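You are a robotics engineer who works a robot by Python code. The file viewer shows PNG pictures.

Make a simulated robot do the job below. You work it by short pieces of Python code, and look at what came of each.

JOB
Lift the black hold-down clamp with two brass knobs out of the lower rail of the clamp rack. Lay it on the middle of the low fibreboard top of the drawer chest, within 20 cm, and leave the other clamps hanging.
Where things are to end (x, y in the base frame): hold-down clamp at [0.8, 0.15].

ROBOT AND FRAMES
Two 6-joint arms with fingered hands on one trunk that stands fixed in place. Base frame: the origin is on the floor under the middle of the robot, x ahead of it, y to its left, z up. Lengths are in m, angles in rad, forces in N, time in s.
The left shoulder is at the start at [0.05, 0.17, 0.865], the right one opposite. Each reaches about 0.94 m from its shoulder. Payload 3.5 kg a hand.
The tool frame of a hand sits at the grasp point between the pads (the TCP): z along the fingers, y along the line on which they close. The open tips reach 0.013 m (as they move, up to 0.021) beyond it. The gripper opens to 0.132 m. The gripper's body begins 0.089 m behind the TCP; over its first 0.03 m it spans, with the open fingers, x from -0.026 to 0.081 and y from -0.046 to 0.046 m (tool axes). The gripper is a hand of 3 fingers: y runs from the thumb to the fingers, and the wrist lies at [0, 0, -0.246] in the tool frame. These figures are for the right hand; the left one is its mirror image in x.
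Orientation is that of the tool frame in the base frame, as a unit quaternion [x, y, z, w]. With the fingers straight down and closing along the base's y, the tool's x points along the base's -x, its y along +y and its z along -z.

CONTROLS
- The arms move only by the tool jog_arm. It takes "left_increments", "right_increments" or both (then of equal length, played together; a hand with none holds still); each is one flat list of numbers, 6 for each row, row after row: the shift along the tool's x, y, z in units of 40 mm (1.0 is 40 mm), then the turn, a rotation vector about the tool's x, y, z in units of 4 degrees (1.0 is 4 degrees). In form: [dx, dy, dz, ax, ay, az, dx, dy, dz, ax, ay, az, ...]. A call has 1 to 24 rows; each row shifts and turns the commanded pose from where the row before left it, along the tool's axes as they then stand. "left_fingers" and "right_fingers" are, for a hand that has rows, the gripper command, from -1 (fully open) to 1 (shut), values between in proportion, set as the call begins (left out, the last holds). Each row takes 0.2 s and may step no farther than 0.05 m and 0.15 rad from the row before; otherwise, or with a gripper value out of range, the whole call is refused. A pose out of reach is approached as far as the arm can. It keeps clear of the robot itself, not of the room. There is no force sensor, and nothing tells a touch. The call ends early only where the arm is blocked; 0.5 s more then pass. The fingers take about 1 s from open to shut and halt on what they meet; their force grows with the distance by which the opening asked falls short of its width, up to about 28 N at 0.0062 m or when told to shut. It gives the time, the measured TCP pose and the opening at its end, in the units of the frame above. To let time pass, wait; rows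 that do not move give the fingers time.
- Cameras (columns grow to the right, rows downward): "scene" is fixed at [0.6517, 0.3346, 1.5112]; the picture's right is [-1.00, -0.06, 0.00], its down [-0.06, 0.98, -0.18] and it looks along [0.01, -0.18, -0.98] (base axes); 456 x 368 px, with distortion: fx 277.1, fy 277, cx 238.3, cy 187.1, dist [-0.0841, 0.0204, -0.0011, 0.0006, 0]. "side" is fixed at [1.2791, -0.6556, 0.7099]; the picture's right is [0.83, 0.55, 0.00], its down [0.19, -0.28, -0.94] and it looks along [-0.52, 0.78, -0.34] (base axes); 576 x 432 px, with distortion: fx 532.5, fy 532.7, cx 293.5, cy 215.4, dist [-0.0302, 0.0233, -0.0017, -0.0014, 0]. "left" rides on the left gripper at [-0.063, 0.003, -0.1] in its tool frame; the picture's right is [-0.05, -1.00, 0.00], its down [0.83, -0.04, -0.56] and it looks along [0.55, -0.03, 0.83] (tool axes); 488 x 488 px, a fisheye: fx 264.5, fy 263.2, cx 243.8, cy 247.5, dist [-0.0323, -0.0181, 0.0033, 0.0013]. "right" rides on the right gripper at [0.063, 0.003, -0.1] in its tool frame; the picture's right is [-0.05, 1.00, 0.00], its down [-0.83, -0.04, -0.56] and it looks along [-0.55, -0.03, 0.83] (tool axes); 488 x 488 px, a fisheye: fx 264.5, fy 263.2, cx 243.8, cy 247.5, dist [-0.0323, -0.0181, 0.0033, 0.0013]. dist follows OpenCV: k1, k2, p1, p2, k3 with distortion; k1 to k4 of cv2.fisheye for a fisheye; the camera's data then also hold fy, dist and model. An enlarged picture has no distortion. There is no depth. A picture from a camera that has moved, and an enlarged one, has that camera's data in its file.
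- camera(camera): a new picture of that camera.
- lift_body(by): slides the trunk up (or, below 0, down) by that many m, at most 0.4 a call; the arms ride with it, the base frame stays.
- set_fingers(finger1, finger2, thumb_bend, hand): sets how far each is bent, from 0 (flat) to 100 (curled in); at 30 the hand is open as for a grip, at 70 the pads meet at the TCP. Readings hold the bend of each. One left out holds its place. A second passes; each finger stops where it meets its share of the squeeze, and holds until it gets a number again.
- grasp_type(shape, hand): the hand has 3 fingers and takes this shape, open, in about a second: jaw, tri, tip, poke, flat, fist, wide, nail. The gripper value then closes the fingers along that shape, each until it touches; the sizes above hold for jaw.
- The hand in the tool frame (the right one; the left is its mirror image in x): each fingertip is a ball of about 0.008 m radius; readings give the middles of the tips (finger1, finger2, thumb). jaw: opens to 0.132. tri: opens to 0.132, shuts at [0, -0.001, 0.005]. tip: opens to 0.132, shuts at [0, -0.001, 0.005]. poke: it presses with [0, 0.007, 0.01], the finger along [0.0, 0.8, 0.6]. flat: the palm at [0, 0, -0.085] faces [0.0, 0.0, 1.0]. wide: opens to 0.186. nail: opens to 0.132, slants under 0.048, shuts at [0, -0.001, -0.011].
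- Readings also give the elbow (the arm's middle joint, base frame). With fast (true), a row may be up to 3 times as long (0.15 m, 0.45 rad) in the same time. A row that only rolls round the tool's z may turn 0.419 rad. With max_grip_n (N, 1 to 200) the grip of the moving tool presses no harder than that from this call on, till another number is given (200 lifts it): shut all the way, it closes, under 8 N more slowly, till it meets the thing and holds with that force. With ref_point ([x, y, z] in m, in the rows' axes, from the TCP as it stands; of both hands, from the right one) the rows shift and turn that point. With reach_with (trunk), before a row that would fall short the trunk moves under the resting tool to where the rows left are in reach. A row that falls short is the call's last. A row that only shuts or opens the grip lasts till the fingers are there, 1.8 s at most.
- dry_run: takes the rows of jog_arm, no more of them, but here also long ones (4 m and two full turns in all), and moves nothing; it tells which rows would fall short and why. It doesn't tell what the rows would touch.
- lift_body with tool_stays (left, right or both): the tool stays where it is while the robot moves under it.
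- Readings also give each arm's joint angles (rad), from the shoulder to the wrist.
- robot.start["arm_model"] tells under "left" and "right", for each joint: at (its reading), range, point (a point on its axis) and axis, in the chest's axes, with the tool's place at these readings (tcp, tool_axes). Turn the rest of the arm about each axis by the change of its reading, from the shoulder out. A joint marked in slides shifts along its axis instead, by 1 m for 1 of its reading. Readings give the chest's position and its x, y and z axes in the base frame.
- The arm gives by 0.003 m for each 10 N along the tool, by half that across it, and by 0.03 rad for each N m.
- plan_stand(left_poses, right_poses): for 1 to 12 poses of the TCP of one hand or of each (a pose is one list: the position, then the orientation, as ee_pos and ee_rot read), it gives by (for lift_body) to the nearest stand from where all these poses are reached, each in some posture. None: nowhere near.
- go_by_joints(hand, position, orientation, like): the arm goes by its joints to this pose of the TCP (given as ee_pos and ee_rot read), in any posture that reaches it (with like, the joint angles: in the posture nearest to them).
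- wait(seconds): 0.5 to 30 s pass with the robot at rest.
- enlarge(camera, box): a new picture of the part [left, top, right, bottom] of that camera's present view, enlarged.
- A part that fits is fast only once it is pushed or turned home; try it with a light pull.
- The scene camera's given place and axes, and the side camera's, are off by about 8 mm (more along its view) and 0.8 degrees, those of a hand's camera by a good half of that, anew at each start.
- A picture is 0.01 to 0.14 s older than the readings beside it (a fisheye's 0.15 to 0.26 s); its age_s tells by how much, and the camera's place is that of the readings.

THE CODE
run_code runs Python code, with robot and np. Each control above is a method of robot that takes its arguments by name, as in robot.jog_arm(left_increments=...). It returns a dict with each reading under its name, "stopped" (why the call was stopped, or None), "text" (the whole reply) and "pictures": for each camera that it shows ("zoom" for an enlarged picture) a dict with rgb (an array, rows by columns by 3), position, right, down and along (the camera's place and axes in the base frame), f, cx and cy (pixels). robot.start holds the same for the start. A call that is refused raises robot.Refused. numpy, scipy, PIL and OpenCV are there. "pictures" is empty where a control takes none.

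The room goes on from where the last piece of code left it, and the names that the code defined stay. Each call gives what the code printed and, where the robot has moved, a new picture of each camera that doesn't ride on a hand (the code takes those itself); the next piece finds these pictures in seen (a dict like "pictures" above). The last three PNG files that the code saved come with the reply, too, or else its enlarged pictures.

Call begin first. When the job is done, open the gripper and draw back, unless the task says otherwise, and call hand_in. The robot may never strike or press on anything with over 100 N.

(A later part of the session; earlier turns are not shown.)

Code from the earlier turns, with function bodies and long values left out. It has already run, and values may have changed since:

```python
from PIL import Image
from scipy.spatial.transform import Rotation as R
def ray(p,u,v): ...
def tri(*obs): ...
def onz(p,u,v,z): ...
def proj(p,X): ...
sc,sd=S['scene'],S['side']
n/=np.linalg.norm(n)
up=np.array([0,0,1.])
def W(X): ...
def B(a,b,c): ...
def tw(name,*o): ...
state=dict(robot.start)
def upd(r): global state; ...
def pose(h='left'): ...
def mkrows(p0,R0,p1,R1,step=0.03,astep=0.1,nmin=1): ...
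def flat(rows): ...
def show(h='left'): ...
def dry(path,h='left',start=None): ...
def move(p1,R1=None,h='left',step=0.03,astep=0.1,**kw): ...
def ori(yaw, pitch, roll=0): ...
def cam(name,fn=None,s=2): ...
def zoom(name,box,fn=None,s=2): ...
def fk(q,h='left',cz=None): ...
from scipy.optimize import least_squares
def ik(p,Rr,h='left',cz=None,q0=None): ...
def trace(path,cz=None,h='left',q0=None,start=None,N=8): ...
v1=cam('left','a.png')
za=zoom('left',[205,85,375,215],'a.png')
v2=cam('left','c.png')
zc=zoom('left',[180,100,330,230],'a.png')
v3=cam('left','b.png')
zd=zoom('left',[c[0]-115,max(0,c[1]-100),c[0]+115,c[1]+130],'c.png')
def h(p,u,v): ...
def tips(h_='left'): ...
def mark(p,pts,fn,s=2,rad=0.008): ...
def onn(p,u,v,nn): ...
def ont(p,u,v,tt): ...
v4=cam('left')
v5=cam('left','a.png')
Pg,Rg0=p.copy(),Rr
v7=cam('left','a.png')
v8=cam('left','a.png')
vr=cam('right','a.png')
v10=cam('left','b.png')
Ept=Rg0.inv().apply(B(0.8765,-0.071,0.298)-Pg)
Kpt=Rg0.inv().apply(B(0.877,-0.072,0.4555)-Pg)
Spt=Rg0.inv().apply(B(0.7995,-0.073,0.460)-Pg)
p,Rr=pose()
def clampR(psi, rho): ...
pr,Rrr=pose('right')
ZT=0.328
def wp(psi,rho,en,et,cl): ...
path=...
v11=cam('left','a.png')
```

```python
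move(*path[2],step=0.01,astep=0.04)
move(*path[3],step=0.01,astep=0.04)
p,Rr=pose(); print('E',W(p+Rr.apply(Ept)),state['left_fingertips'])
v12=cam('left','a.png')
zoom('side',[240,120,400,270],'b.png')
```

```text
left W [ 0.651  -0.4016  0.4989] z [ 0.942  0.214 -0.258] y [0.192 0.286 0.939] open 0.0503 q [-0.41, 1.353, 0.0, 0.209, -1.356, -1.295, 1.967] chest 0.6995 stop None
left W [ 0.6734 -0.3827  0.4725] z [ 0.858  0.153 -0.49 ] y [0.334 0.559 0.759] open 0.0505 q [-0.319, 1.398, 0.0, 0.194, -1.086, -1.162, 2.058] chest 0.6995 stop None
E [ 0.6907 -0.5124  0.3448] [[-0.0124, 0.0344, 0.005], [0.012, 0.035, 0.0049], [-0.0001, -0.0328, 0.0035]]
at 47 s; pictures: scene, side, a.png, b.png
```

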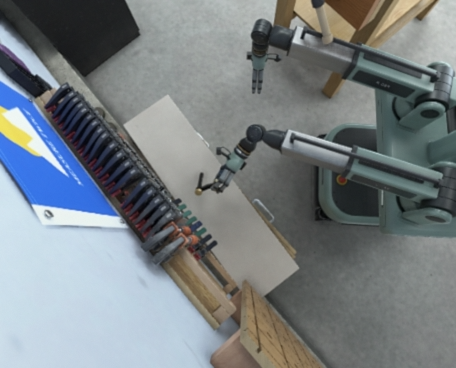

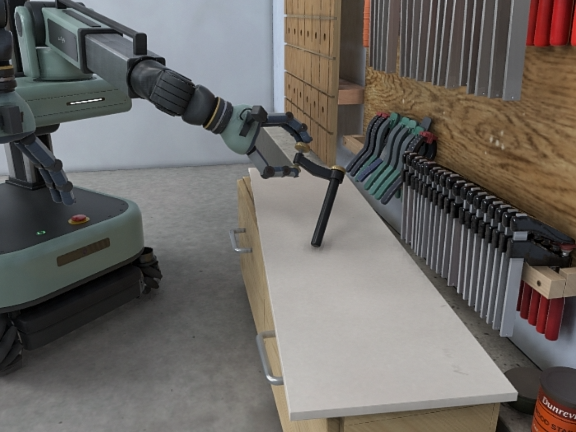

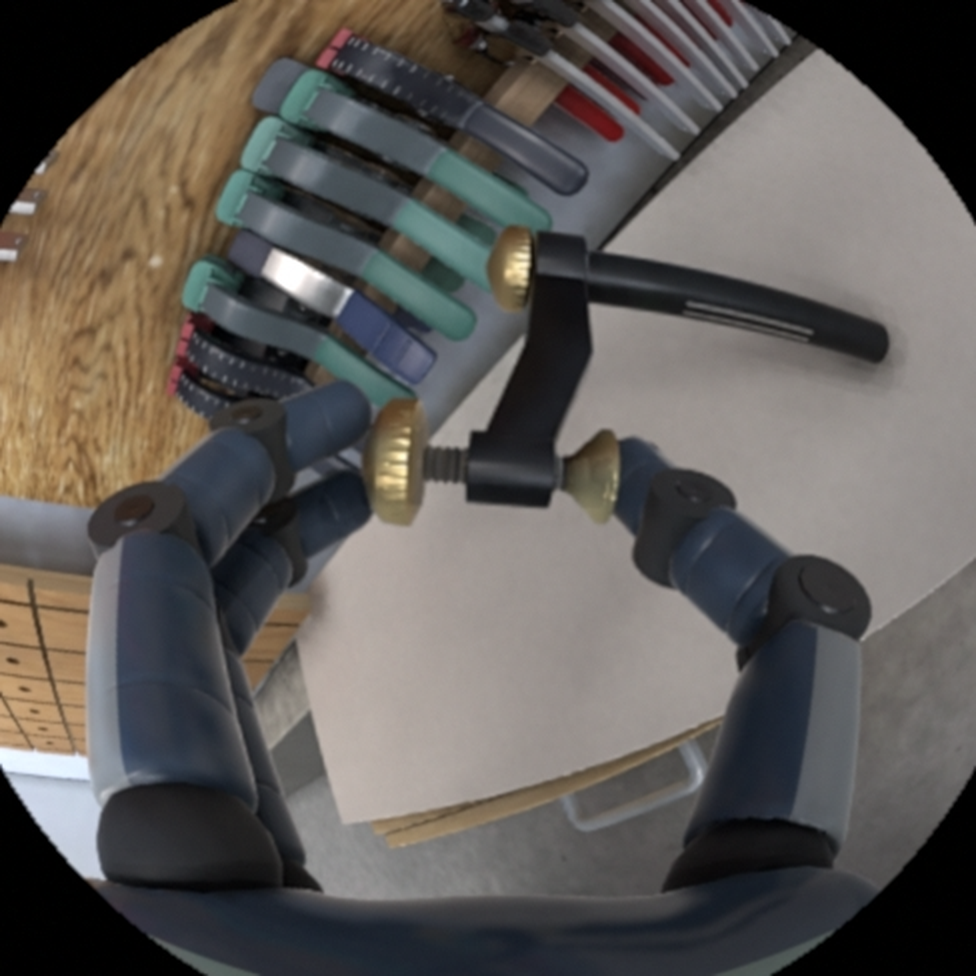

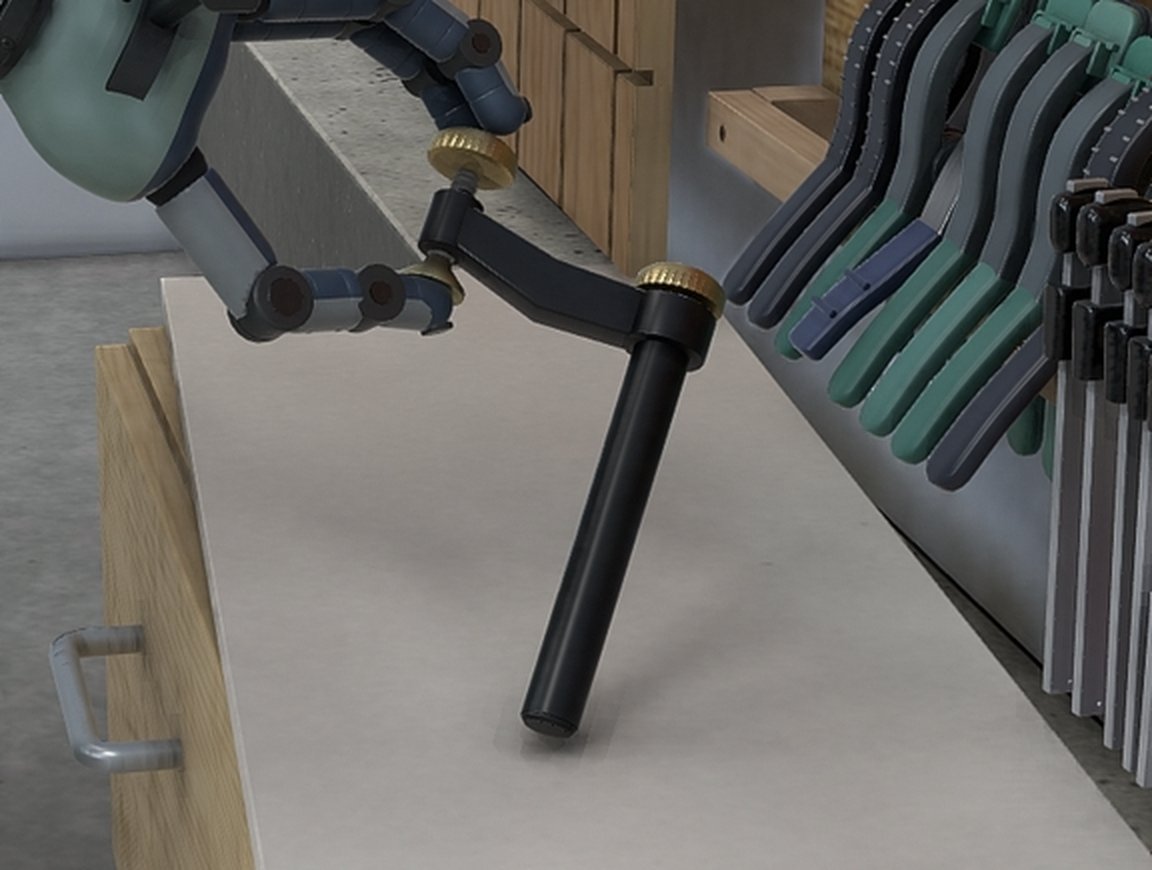

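```python
def est(v,kpx,epx):
    p,Rr=pose()
    def pts(d): 
        Q=R.from_rotvec([0,d,0]); return Spt+Q.apply(Kpt-Spt),Spt+Q.apply(Ept-Spt)
    def f(x):
        K_,E_=pts(x[0]); return (proj(v,p+Rr.apply([K_,E_]))*2+.5-np.array([kpx,epx])).ravel()
    s=least_squares(f,[0.]); K_,E_=pts(s.x[0]); print('delta',np.degrees(s.x[0]),s.fun.round(1),'K',W(p+Rr.apply(K_)),'E',W(p+Rr.apply(E_)))
    return s.x[0],p+Rr.apply(E_)
est(v11,(518,207),(913,304))
dl,Ew=est(v12,(510,268),(879,342))
```

```text
delta 24.17498536986552 [ 173.2   22.9   99.5 -108.2] K [ 0.7505 -0.4022  0.4448] E [ 0.6965 -0.4884  0.3246]
delta 23.631691655083866 [-0.7  0.2 -4.2 -2.9] K [ 0.7505 -0.4028  0.4453] E [ 0.6965 -0.489   0.325 ]
at 47 s; pictures: none, as the robot has not moved
```

```python
tw('corner FL',h(v2,718,697),h(v3,665,669),h(v10,899,620),h(v11,653,812),h(v12,343,823))
obs={'FL':[h(v2,718,697),h(v3,665,669),h(v10,899,620),h(v11,653,812),h(v12,343,823)],
'screw':[h(za,364,648),h(zd,182,686),h(v4,599,321),h(v5,625,347),h(v7,681,354),h(v8,866,385),h(v10,896,178),h(v11,581,552)],
'pbf':[h(za,626,845),h(zc,728,757),h(zd,265,770),h(v8,921,498)],
'stripe':[h(za,632,509),h(zc,670,359),h(zd,326,615),h(v4,788,267)],
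'fk':[h(za,150,722),h(zc,337,727),h(zd,83,756),h(v4,408,408),h(v5,391,462)],
'rk':[h(za,191,486),h(zc,195,378),h(zd,118,582),h(v4,501,204),h(v5,508,205)]}
def corr(p,x):
    # camera-frame correction needs the true camera axes; enlarged pictures share them
    M=np.stack([p['right'],p['down'],p['along']],1); M2=M@R.from_rotvec(x[3:6]).as_matrix()
    q=dict(p); q['position']=np.array(p['position'])+M@x[:3]; q['right'],q['down'],q['along']=M2.T; return q
print(za['along'],v1['along'])
names=list(obs)
def f(x):
    out=[]
    for i,k in enumerate(names):
        X=x[6+3*i:9+3*i]
        for p,u,v in obs[k]:
            o,d=ray(corr(p,x),u,v); out+=list(np.cross(X-o,d)/0.0012)
    return np.r_[out,x[:3]/0.003,x[3:6]/0.006]
x0=np.r_[np.zeros(6),np.concatenate([tri(*obs[k])[0] for k in names])]
s=least_squares(f,x0,x_scale=0.01); print(s.x[:6].round(4),np.sqrt(np.mean(s.fun**2)))
for i,k in enumerate(names): print(k,W(x0[6+3*i:9+3*i]),W(s.x[6+3*i:9+3*i]))
ze=zoom('side',[300,228,336,256],'a.png')
zf=zoom('left',[400,135,470,205],'b.png')
```

```text
corner FL [0.4077 0.4483 0.3278] [0.601  0.0776 0.3278] [0.0017, 0.0024, 0.0025, 0.0015, 0.0014]
[-0.1663  0.9569 -0.238 ] [-0.1663  0.9569 -0.238 ]
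[-0.001  -0.0009  0.0022 -0.0083 -0.0027 -0.0028] 0.5209326413372054
FL [0.601  0.0776 0.3278] [0.5996 0.081  0.3281]
screw [ 0.8387 -0.0577  0.4211] [ 0.839  -0.054   0.4224]
pbf [ 0.8059 -0.0207  0.3489] [ 0.8056 -0.0186  0.3513]
stripe [ 0.868  -0.0736  0.347 ] [ 0.8675 -0.0708  0.3494]
fk [ 0.7988 -0.0754  0.4813] [ 0.7985 -0.0736  0.4826]
rk [ 0.8757 -0.0729  0.4568] [ 0.8749 -0.0706  0.4584]
at 47 s; pictures: a.png, b.png
```

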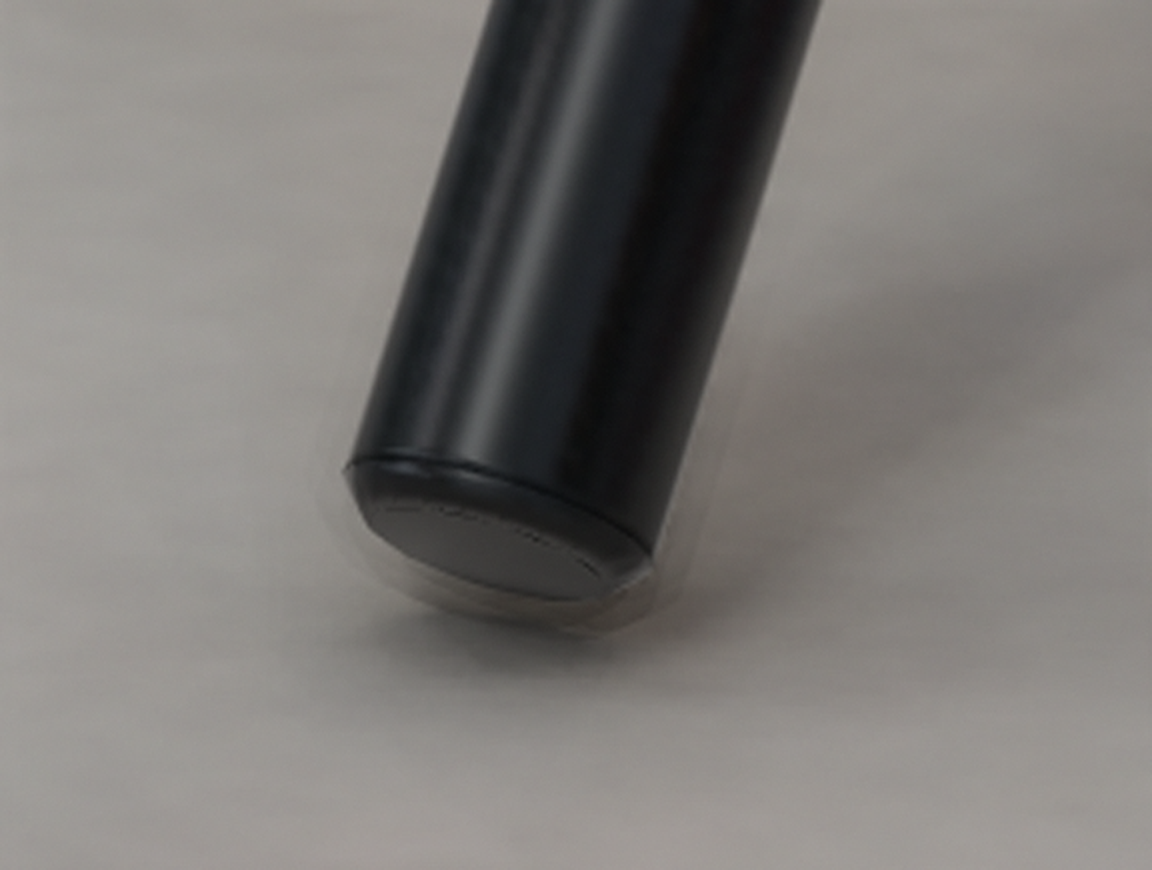

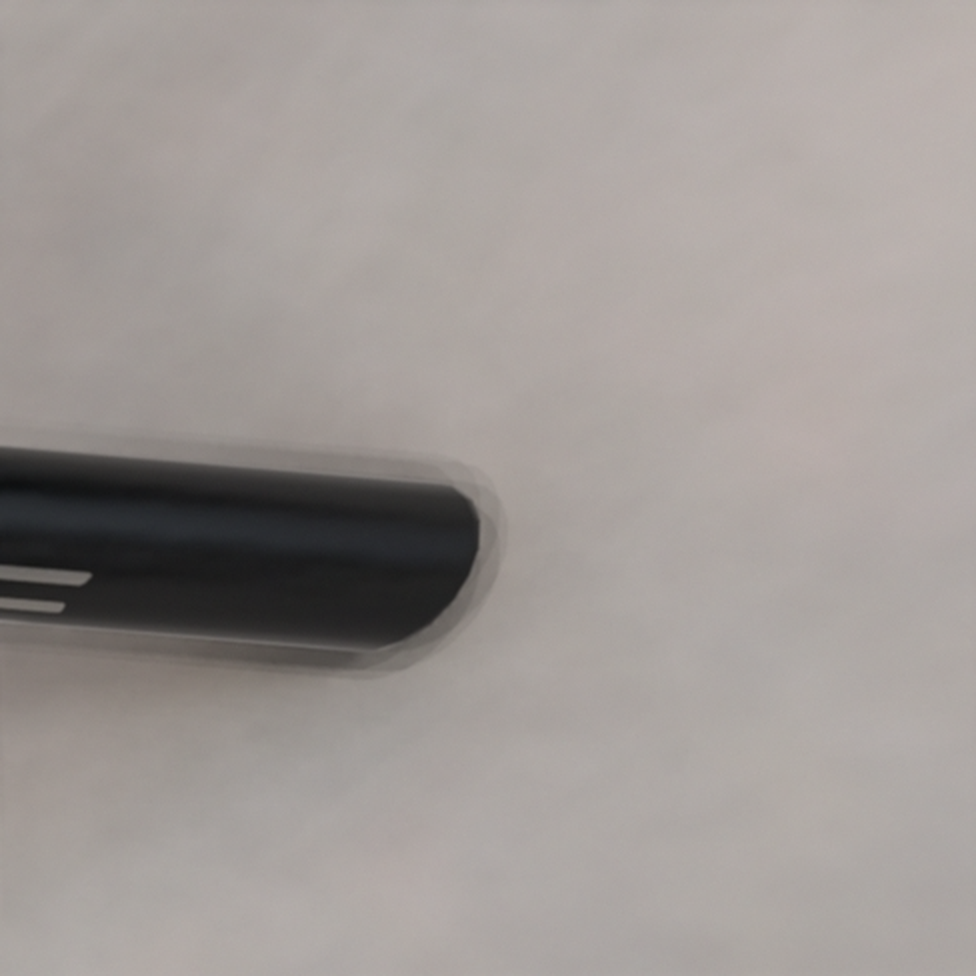

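```python
from scipy.spatial.transform import Slerp
Ry=lambda d:R.from_rotvec([0,d,0])
p,Rr=pose(); Rc0=Rr*Ry(dl); E0=Ew.copy()
Rc1=clampR(-22,88); E1=E0.copy(); E1[2]=0.328+0.0095
sl=Slerp([0,1],R.concatenate([Rc0,Rc1]))
def lay(s_):
    Rc=sl(s_); d=dl+(np.radians(-5)-dl)*s_; Rh=Rc*Ry(-d); E_=E0+(E1-E0)*s_
    Sw=E_-Rc.apply(Ept-Spt); return Sw-Rh.apply(Spt),Rh
path2=[lay(s_) for s_ in (0.15,0.3,0.45,0.6,0.75,0.9,1.0)]
trace(path2)
def follow(path,step=0.008,astep=0.035):
    p0,R0=pose(); rows=[]
    for p1,R1 in path: rows+=mkrows(p0,R0,p1,R1,step,astep); p0,R0=p1,R1
    for i in range(0,len(rows),24):
        r=upd(robot.jog_arm(left_increments=flat(rows[i:i+24])))
        if r['stopped']: print(r['text']); break
    show()
follow(path2[:4])
v13=cam('left','a.png')
zoom('side',[240,140,400,280],'b.png')
```

```text
[ 0.6747 -0.3642  0.4592] [-0.288  1.394  0.     0.181 -1.009 -1.13   2.124] bad set()
[ 0.6759 -0.3478  0.4435] [-0.25   1.388  0.     0.168 -0.923 -1.082  2.173] bad set()
[ 0.6772 -0.3339  0.4259] [-0.208  1.379  0.     0.157 -0.827 -1.023  2.205] bad set()
[ 0.6784 -0.3227  0.4065] [-0.162  1.364  0.     0.147 -0.718 -0.954  2.216] bad set()
[ 0.6796 -0.3144  0.3859] [-0.113  1.344  0.     0.14  -0.593 -0.878  2.2  ] bad set()
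[ 0.6808 -0.3091  0.3643] [-0.061  1.319  0.     0.137 -0.445 -0.799  2.15 ] bad set()
[ 0.6815 -0.3074  0.3496] [-0.026  1.299  0.     0.137 -0.331 -0.749  2.095] bad set()
left W [ 0.6778 -0.3214  0.4073] z [ 0.69   0.019 -0.723] y [0.356 0.861 0.363] open 0.0509 q [-0.162, 1.368, 0.0, 0.148, -0.714, -0.967, 2.21] chest 0.6995 stop None
at 51 s; pictures: scene, side, a.png, b.png
```

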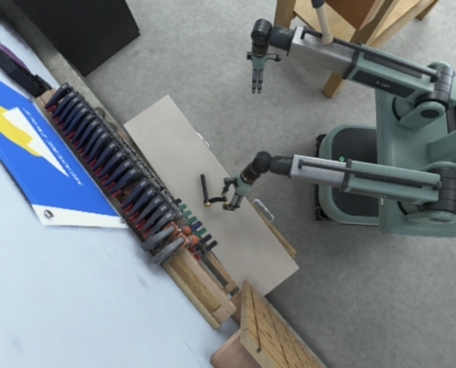

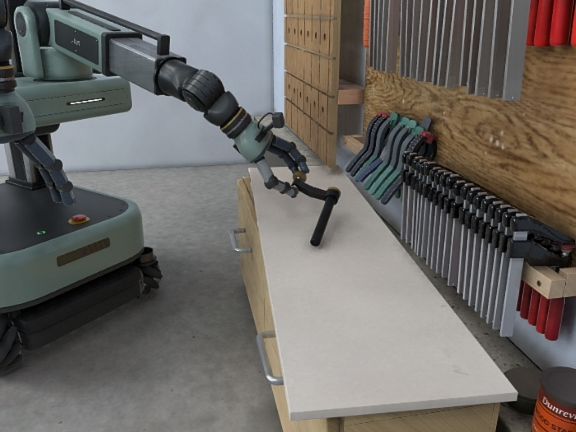

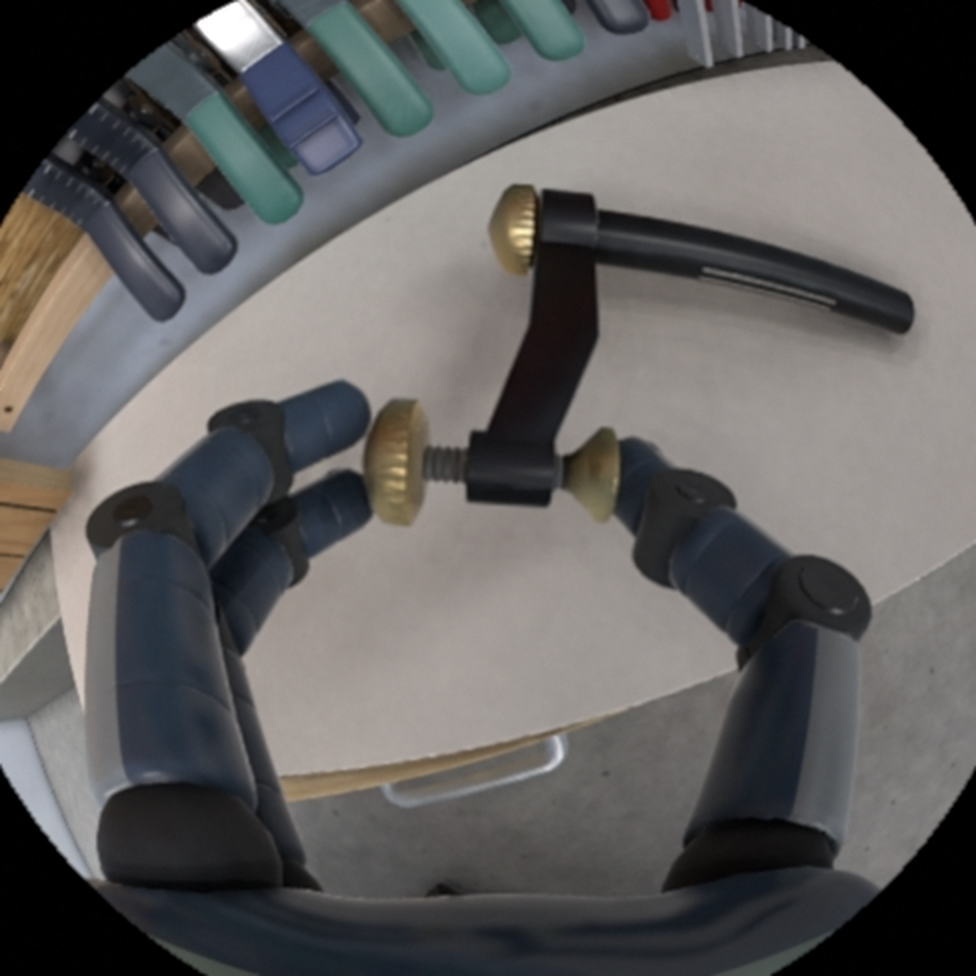

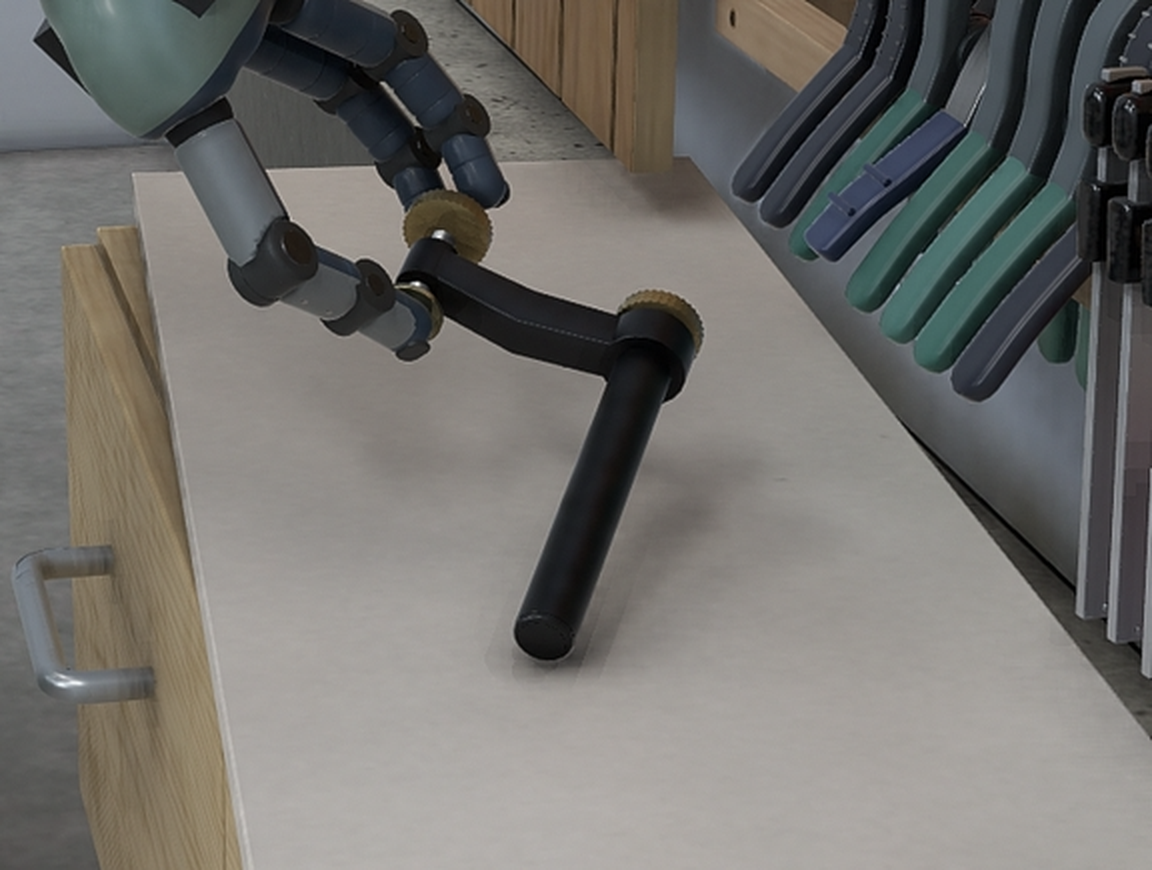

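```python
est(v13,(515,229),(905,313))
follow([lay(0.75),lay(0.9),lay(0.97)],step=0.006,astep=0.03)
p,Rr=pose(); print('S',W(p+Rr.apply(Spt)),W(tips()))
v14=cam('left','a.png')
zoom('side',[270,180,360,255],'b.png')
```

```text
delta 9.262094662197395 [-1.3 -4.2 -6.7  0.5] K [ 0.7534 -0.3513  0.3874] E [ 0.6958 -0.4857  0.3288]
left W [ 0.6816 -0.3077  0.3551] z [ 0.56  -0.169 -0.811] y [0.372 0.926 0.064] open 0.0509 q [-0.037, 1.307, 0.0, 0.136, -0.374, -0.766, 2.108] chest 0.6995 stop None
S [ 0.6859 -0.3103  0.3507] [[ 0.7058 -0.2811  0.3605]
 [ 0.6885 -0.272   0.3464]
 [ 0.6716 -0.3393  0.3503]]
at 54 s; pictures: scene, side, a.png, b.png
```

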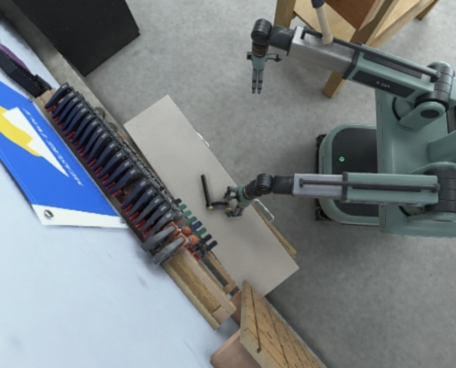

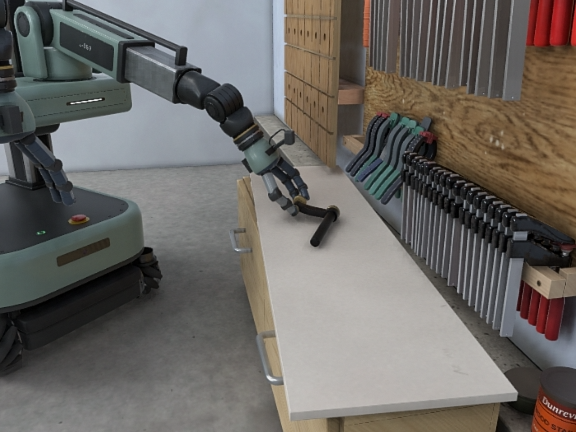

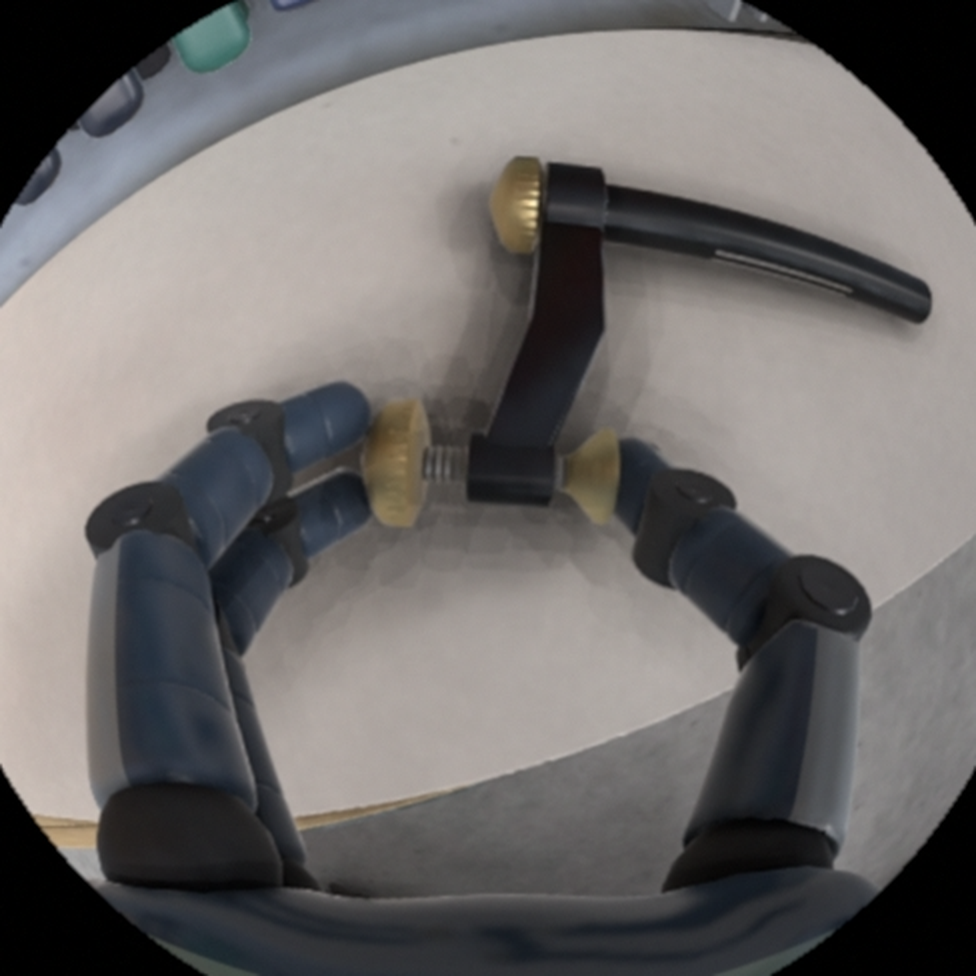

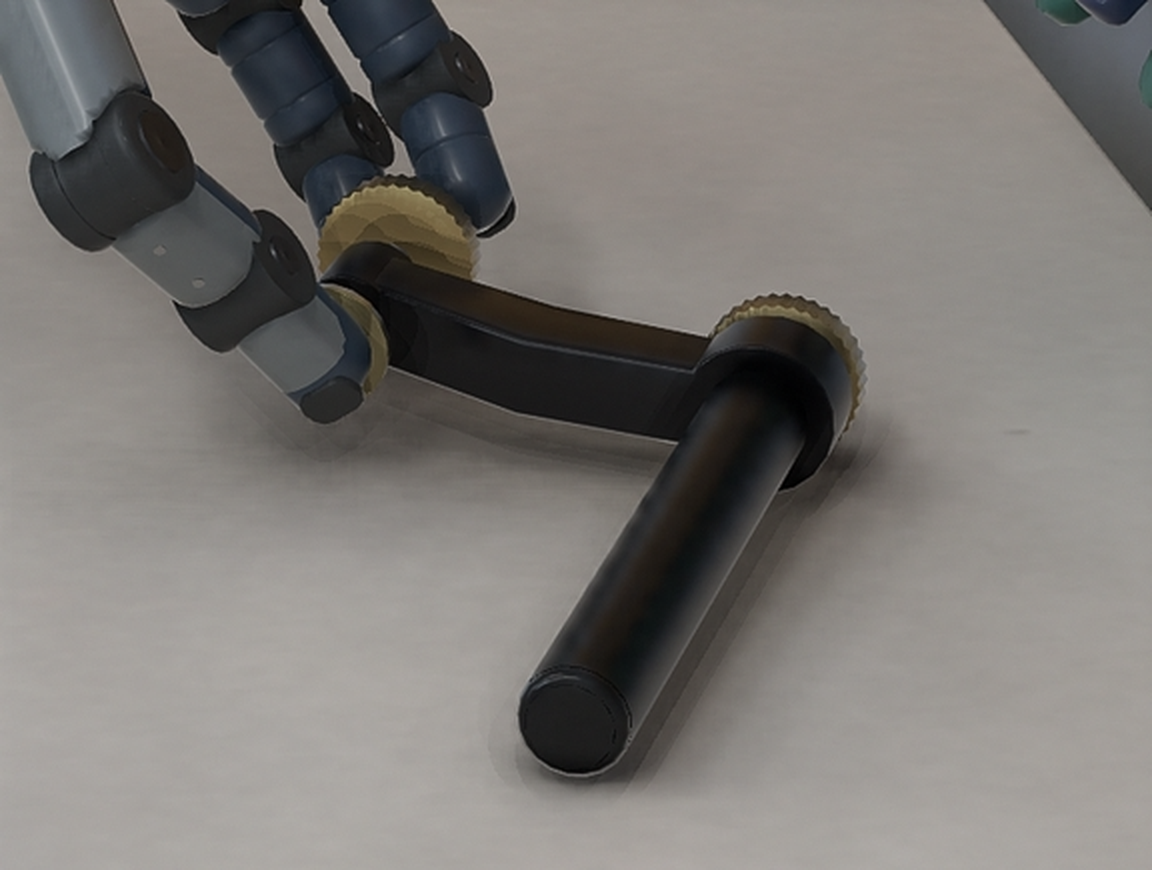

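```python
est(v14,(518,204),(922,301))
P_,R_=lay(1.0)
follow([(P_-0.003*up,R_)],step=0.003,astep=0.02)
p,Rr=pose(); print('S',W(p+Rr.apply(Spt)),W(tips()))
v15=cam('left','a.png')
zoom('side',[270,180,360,255],'b.png')
```

```text
delta 0.6745781559799505 [ 1.6 -4.7 -8.5 -1.5] K [ 0.7557 -0.3432  0.3423] E [ 0.6956 -0.4883  0.3305]
left W [ 0.6815 -0.3069  0.3495] z [ 0.556 -0.187 -0.81 ] y [0.368 0.929 0.038] open 0.0507 q [-0.031, 1.295, 0.0, 0.136, -0.354, -0.744, 2.114] chest 0.6995 stop None
S [ 0.6858 -0.3097  0.3451] [[ 0.7056 -0.28    0.3545]
 [ 0.6882 -0.2715  0.3398]
 [ 0.6717 -0.3387  0.3455]]
at 55 s; pictures: scene, side, a.png, b.png
```

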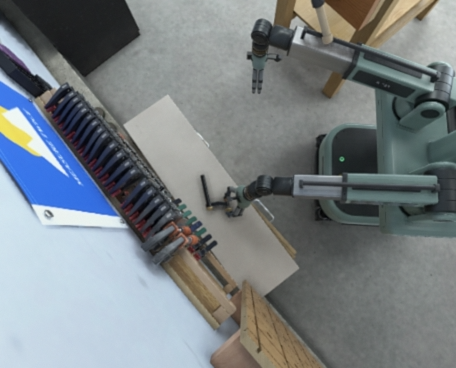

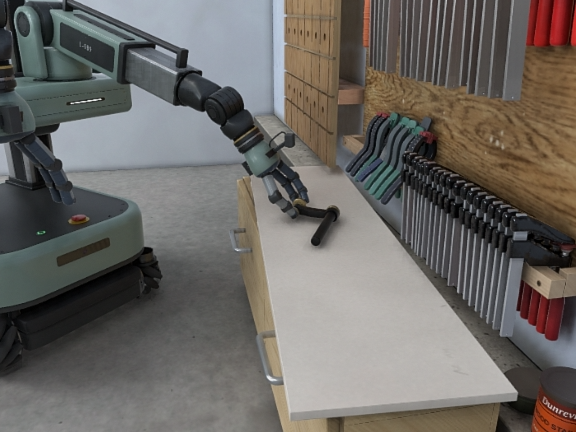

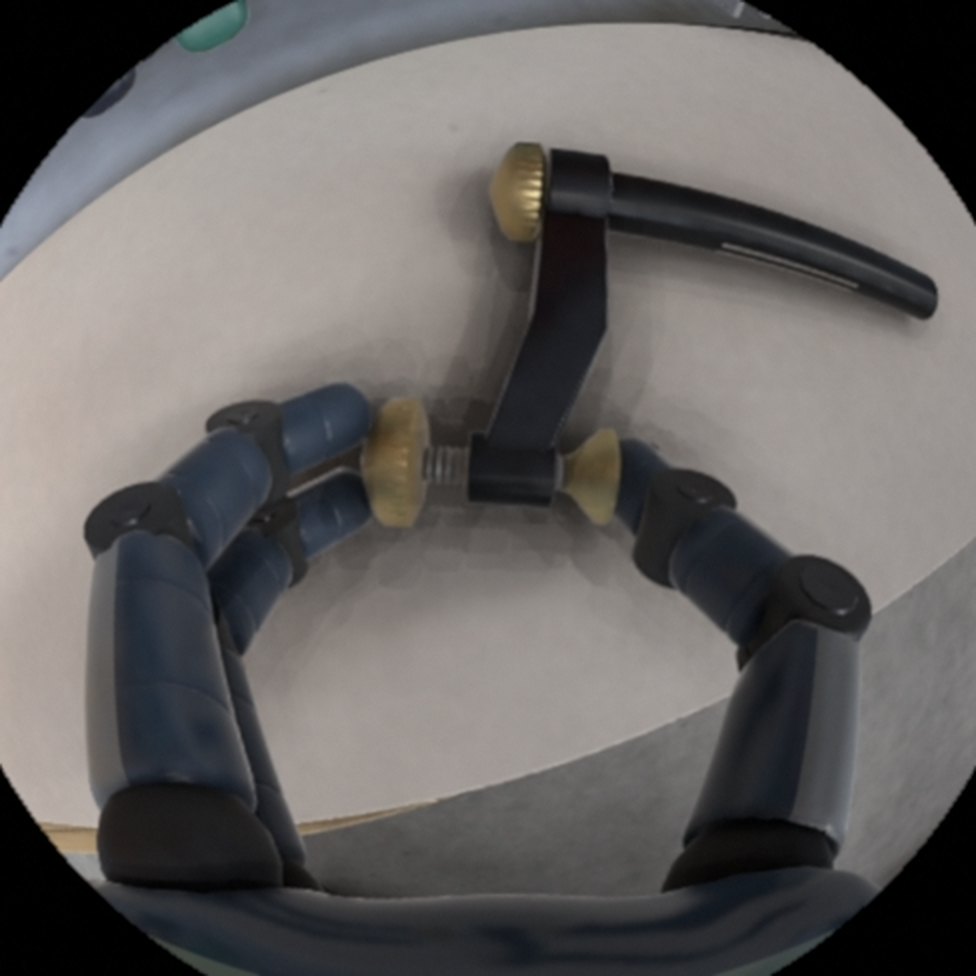

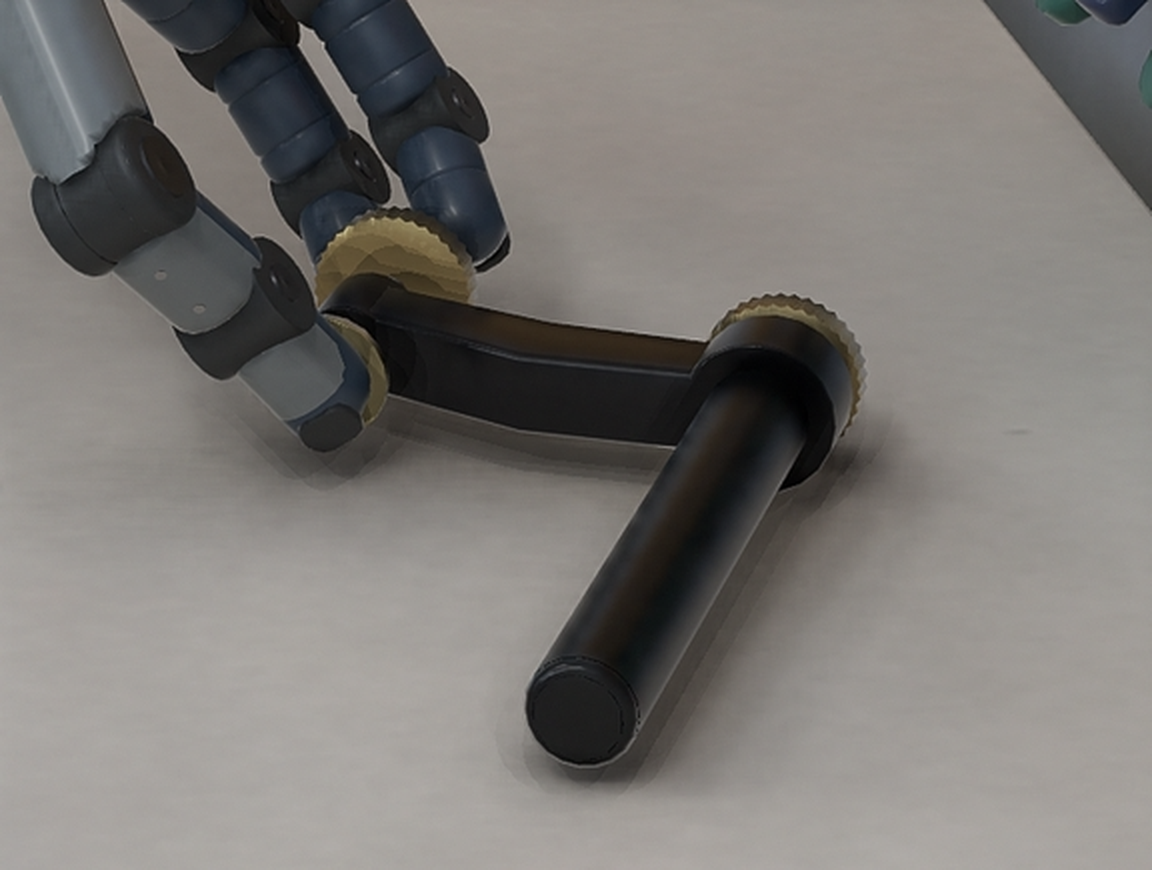

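```python
p,Rr=pose()
move(p-0.003*up,Rr,step=0.002)
zoom('side',[270,180,360,255],'a.png')
upd(robot.jog_arm(left_increments=[0]*6*3,left_fingers=1,max_grip_n=4)); print(state['left_opening'])
upd(robot.jog_arm(left_increments=[0]*6*3,left_fingers=0.05)); print(state['left_opening'])
upd(robot.jog_arm(left_increments=[0]*6*3,left_fingers=-0.2)); print(state['left_opening'],W(tips()))
v16=cam('left','b.png')
zoom('side',[270,180,360,255],'c.png')
```

```text
left W [ 0.6815 -0.3071  0.3492] z [ 0.558 -0.18  -0.81 ] y [0.368 0.929 0.046] open 0.0508 q [-0.033, 1.295, 0.0, 0.136, -0.363, -0.745, 2.115] chest 0.6995 stop None
0.0521
0.0607
0.0876 [[ 0.7129 -0.2685  0.3518]
 [ 0.699  -0.2478  0.3399]
 [ 0.6674 -0.3538  0.3412]]
at 60 s; pictures: scene, side, a.png, b.png, c.png
```

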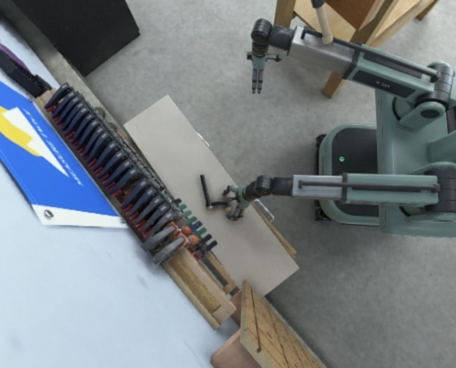

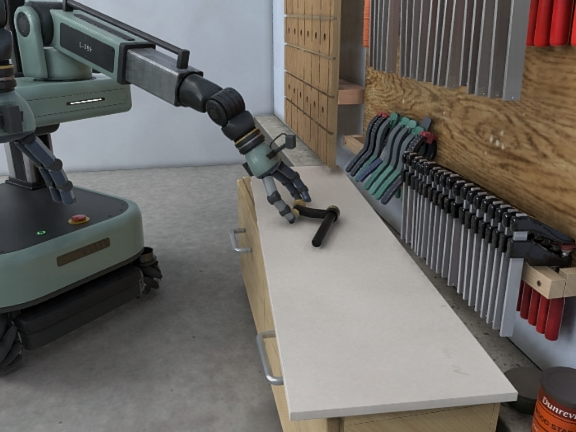

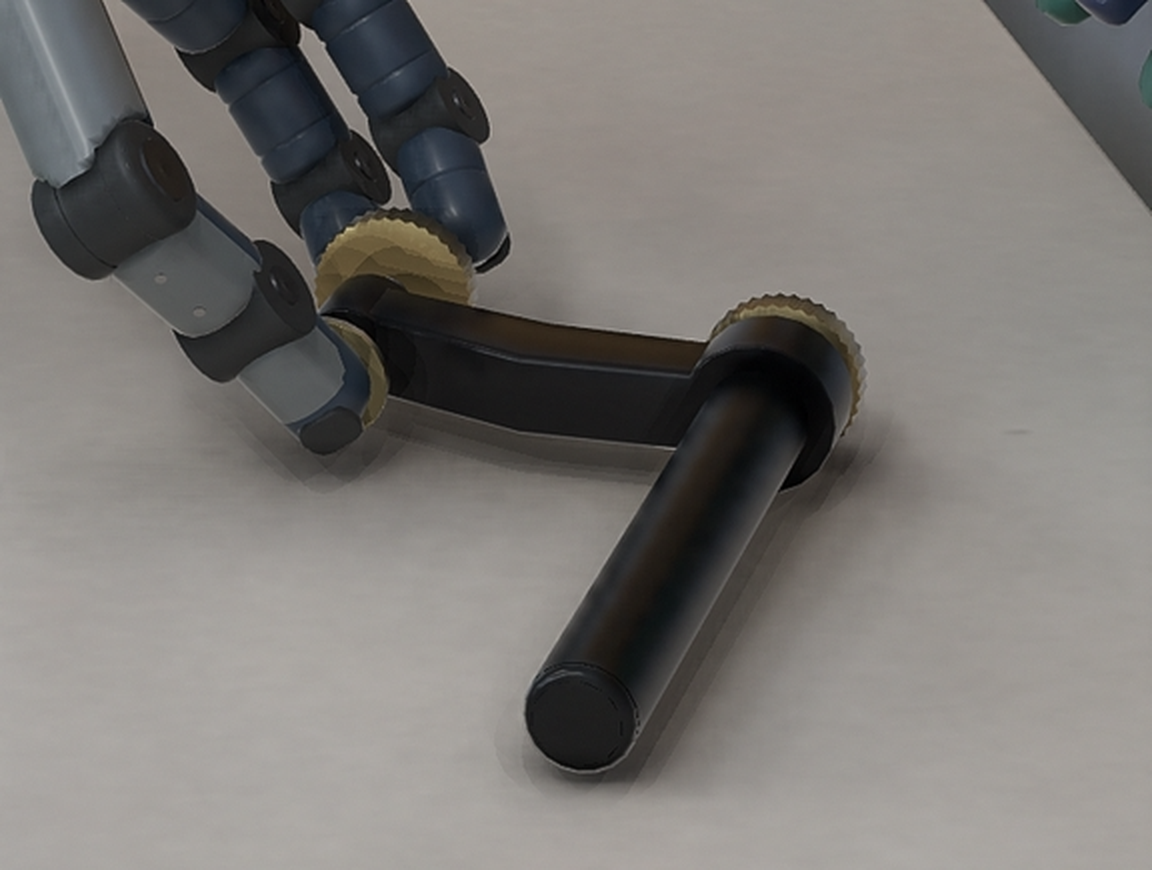

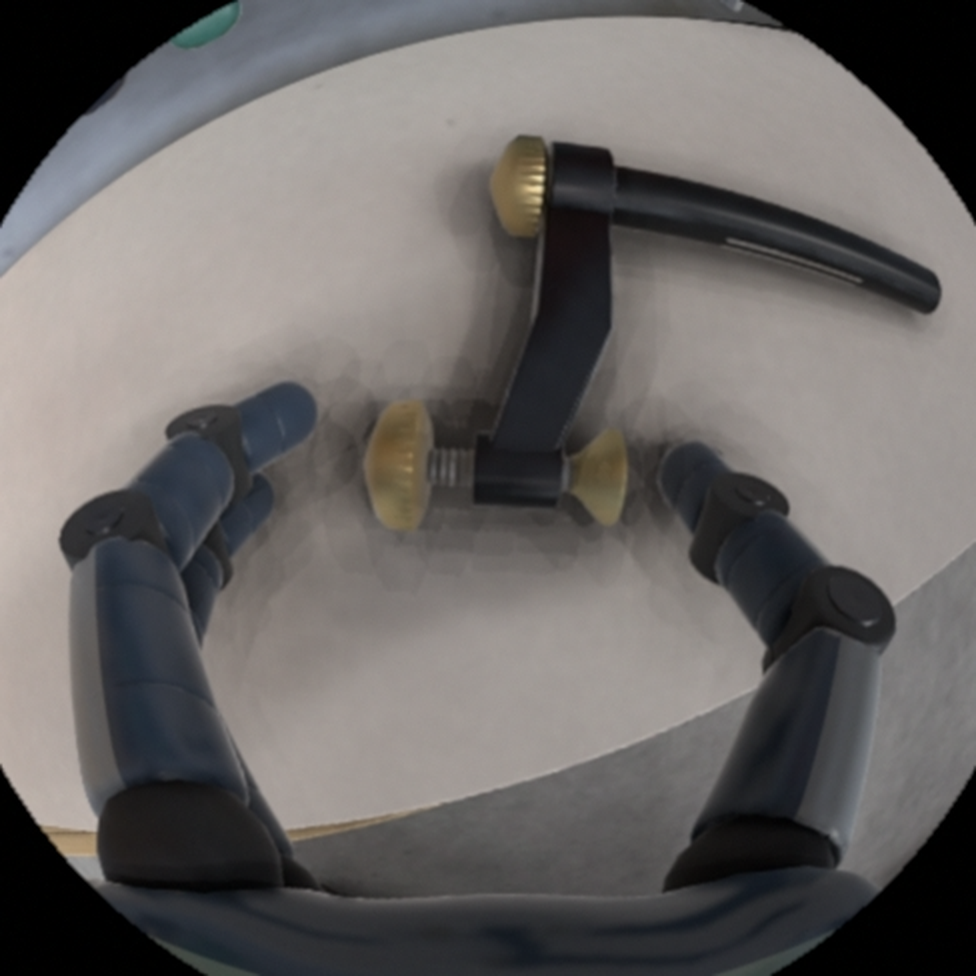

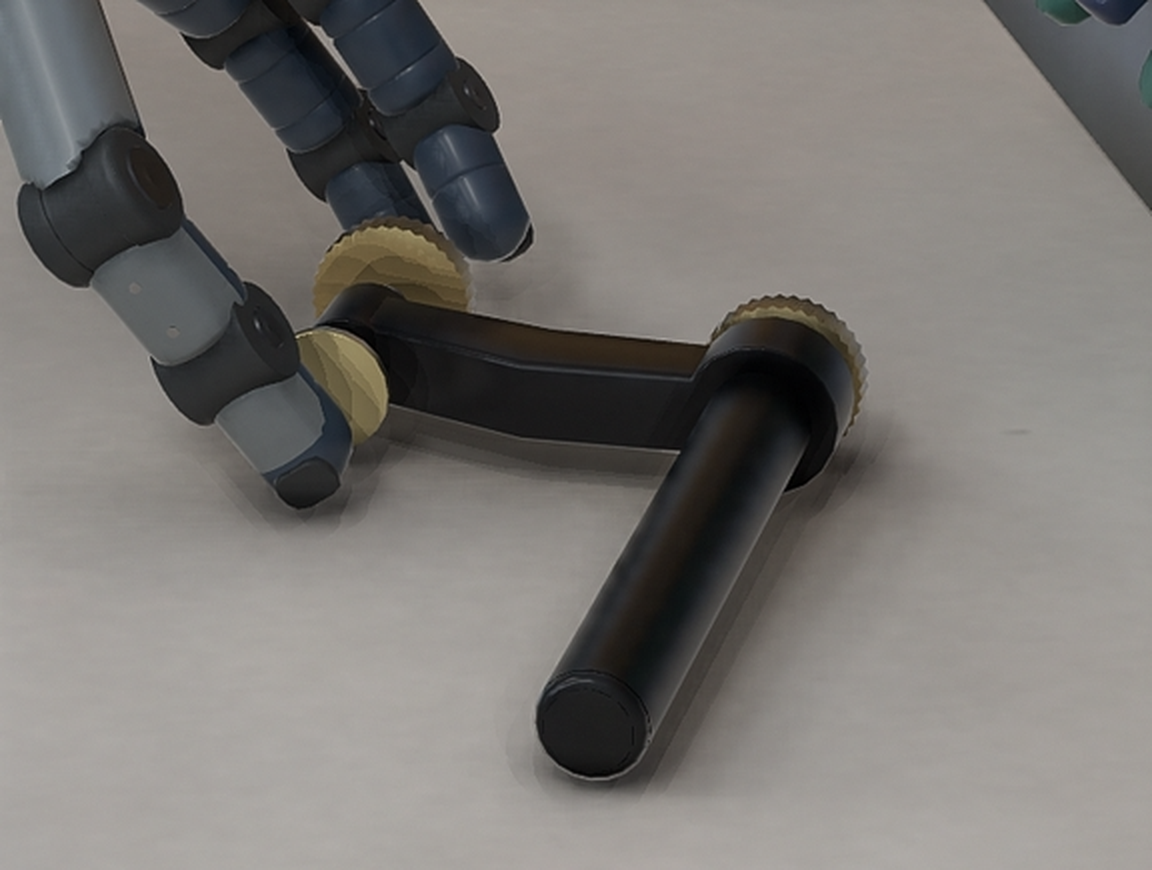

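```python
p,Rr=pose(); az=Rr.as_matrix()[:,2]
P1=p+0.03*up-0.01*az; P2=P1+0.15*up-0.06*n
trace([(P1,Rr),(P2,Rr)])
move(P1,Rr,step=0.008); move(P2,Rr,step=0.02)
upd(robot.jog_arm(left_increments=[0]*6*3,left_fingers=-1,max_grip_n=200))
upd(robot.wait(seconds=2))
vf=cam('left','a.png'); s2=cam('side'); c2=cam('scene')
Image.fromarray(np.hstack([sd['rgb'],s2['rgb']])).save('b.png')
zz=zoom('scene',[150,140,290,300],'c.png')
```

```text
[ 0.678  -0.3056  0.3857] [-0.031  1.36   0.     0.124 -0.327 -0.809  2.074] bad set()
[ 0.618  -0.3056  0.5357] [-0.114  1.645  0.     0.071 -0.313 -1.105  2.06 ] bad set()
left W [ 0.6764 -0.3045  0.3787] z [ 0.541 -0.196 -0.818] y [0.368 0.929 0.021] open 0.0802 q [-0.026, 1.349, 0.0, 0.124, -0.307, -0.792, 2.07] chest 0.6994 stop None
left W [ 0.6173 -0.3059  0.5356] z [ 0.552 -0.185 -0.813] y [0.368 0.929 0.039] open 0.0802 q [-0.115, 1.646, 0.0, 0.07, -0.314, -1.105, 2.063] chest 0.6994 stop None
at 68 s; pictures: scene, side, a.png, b.png, c.png
```

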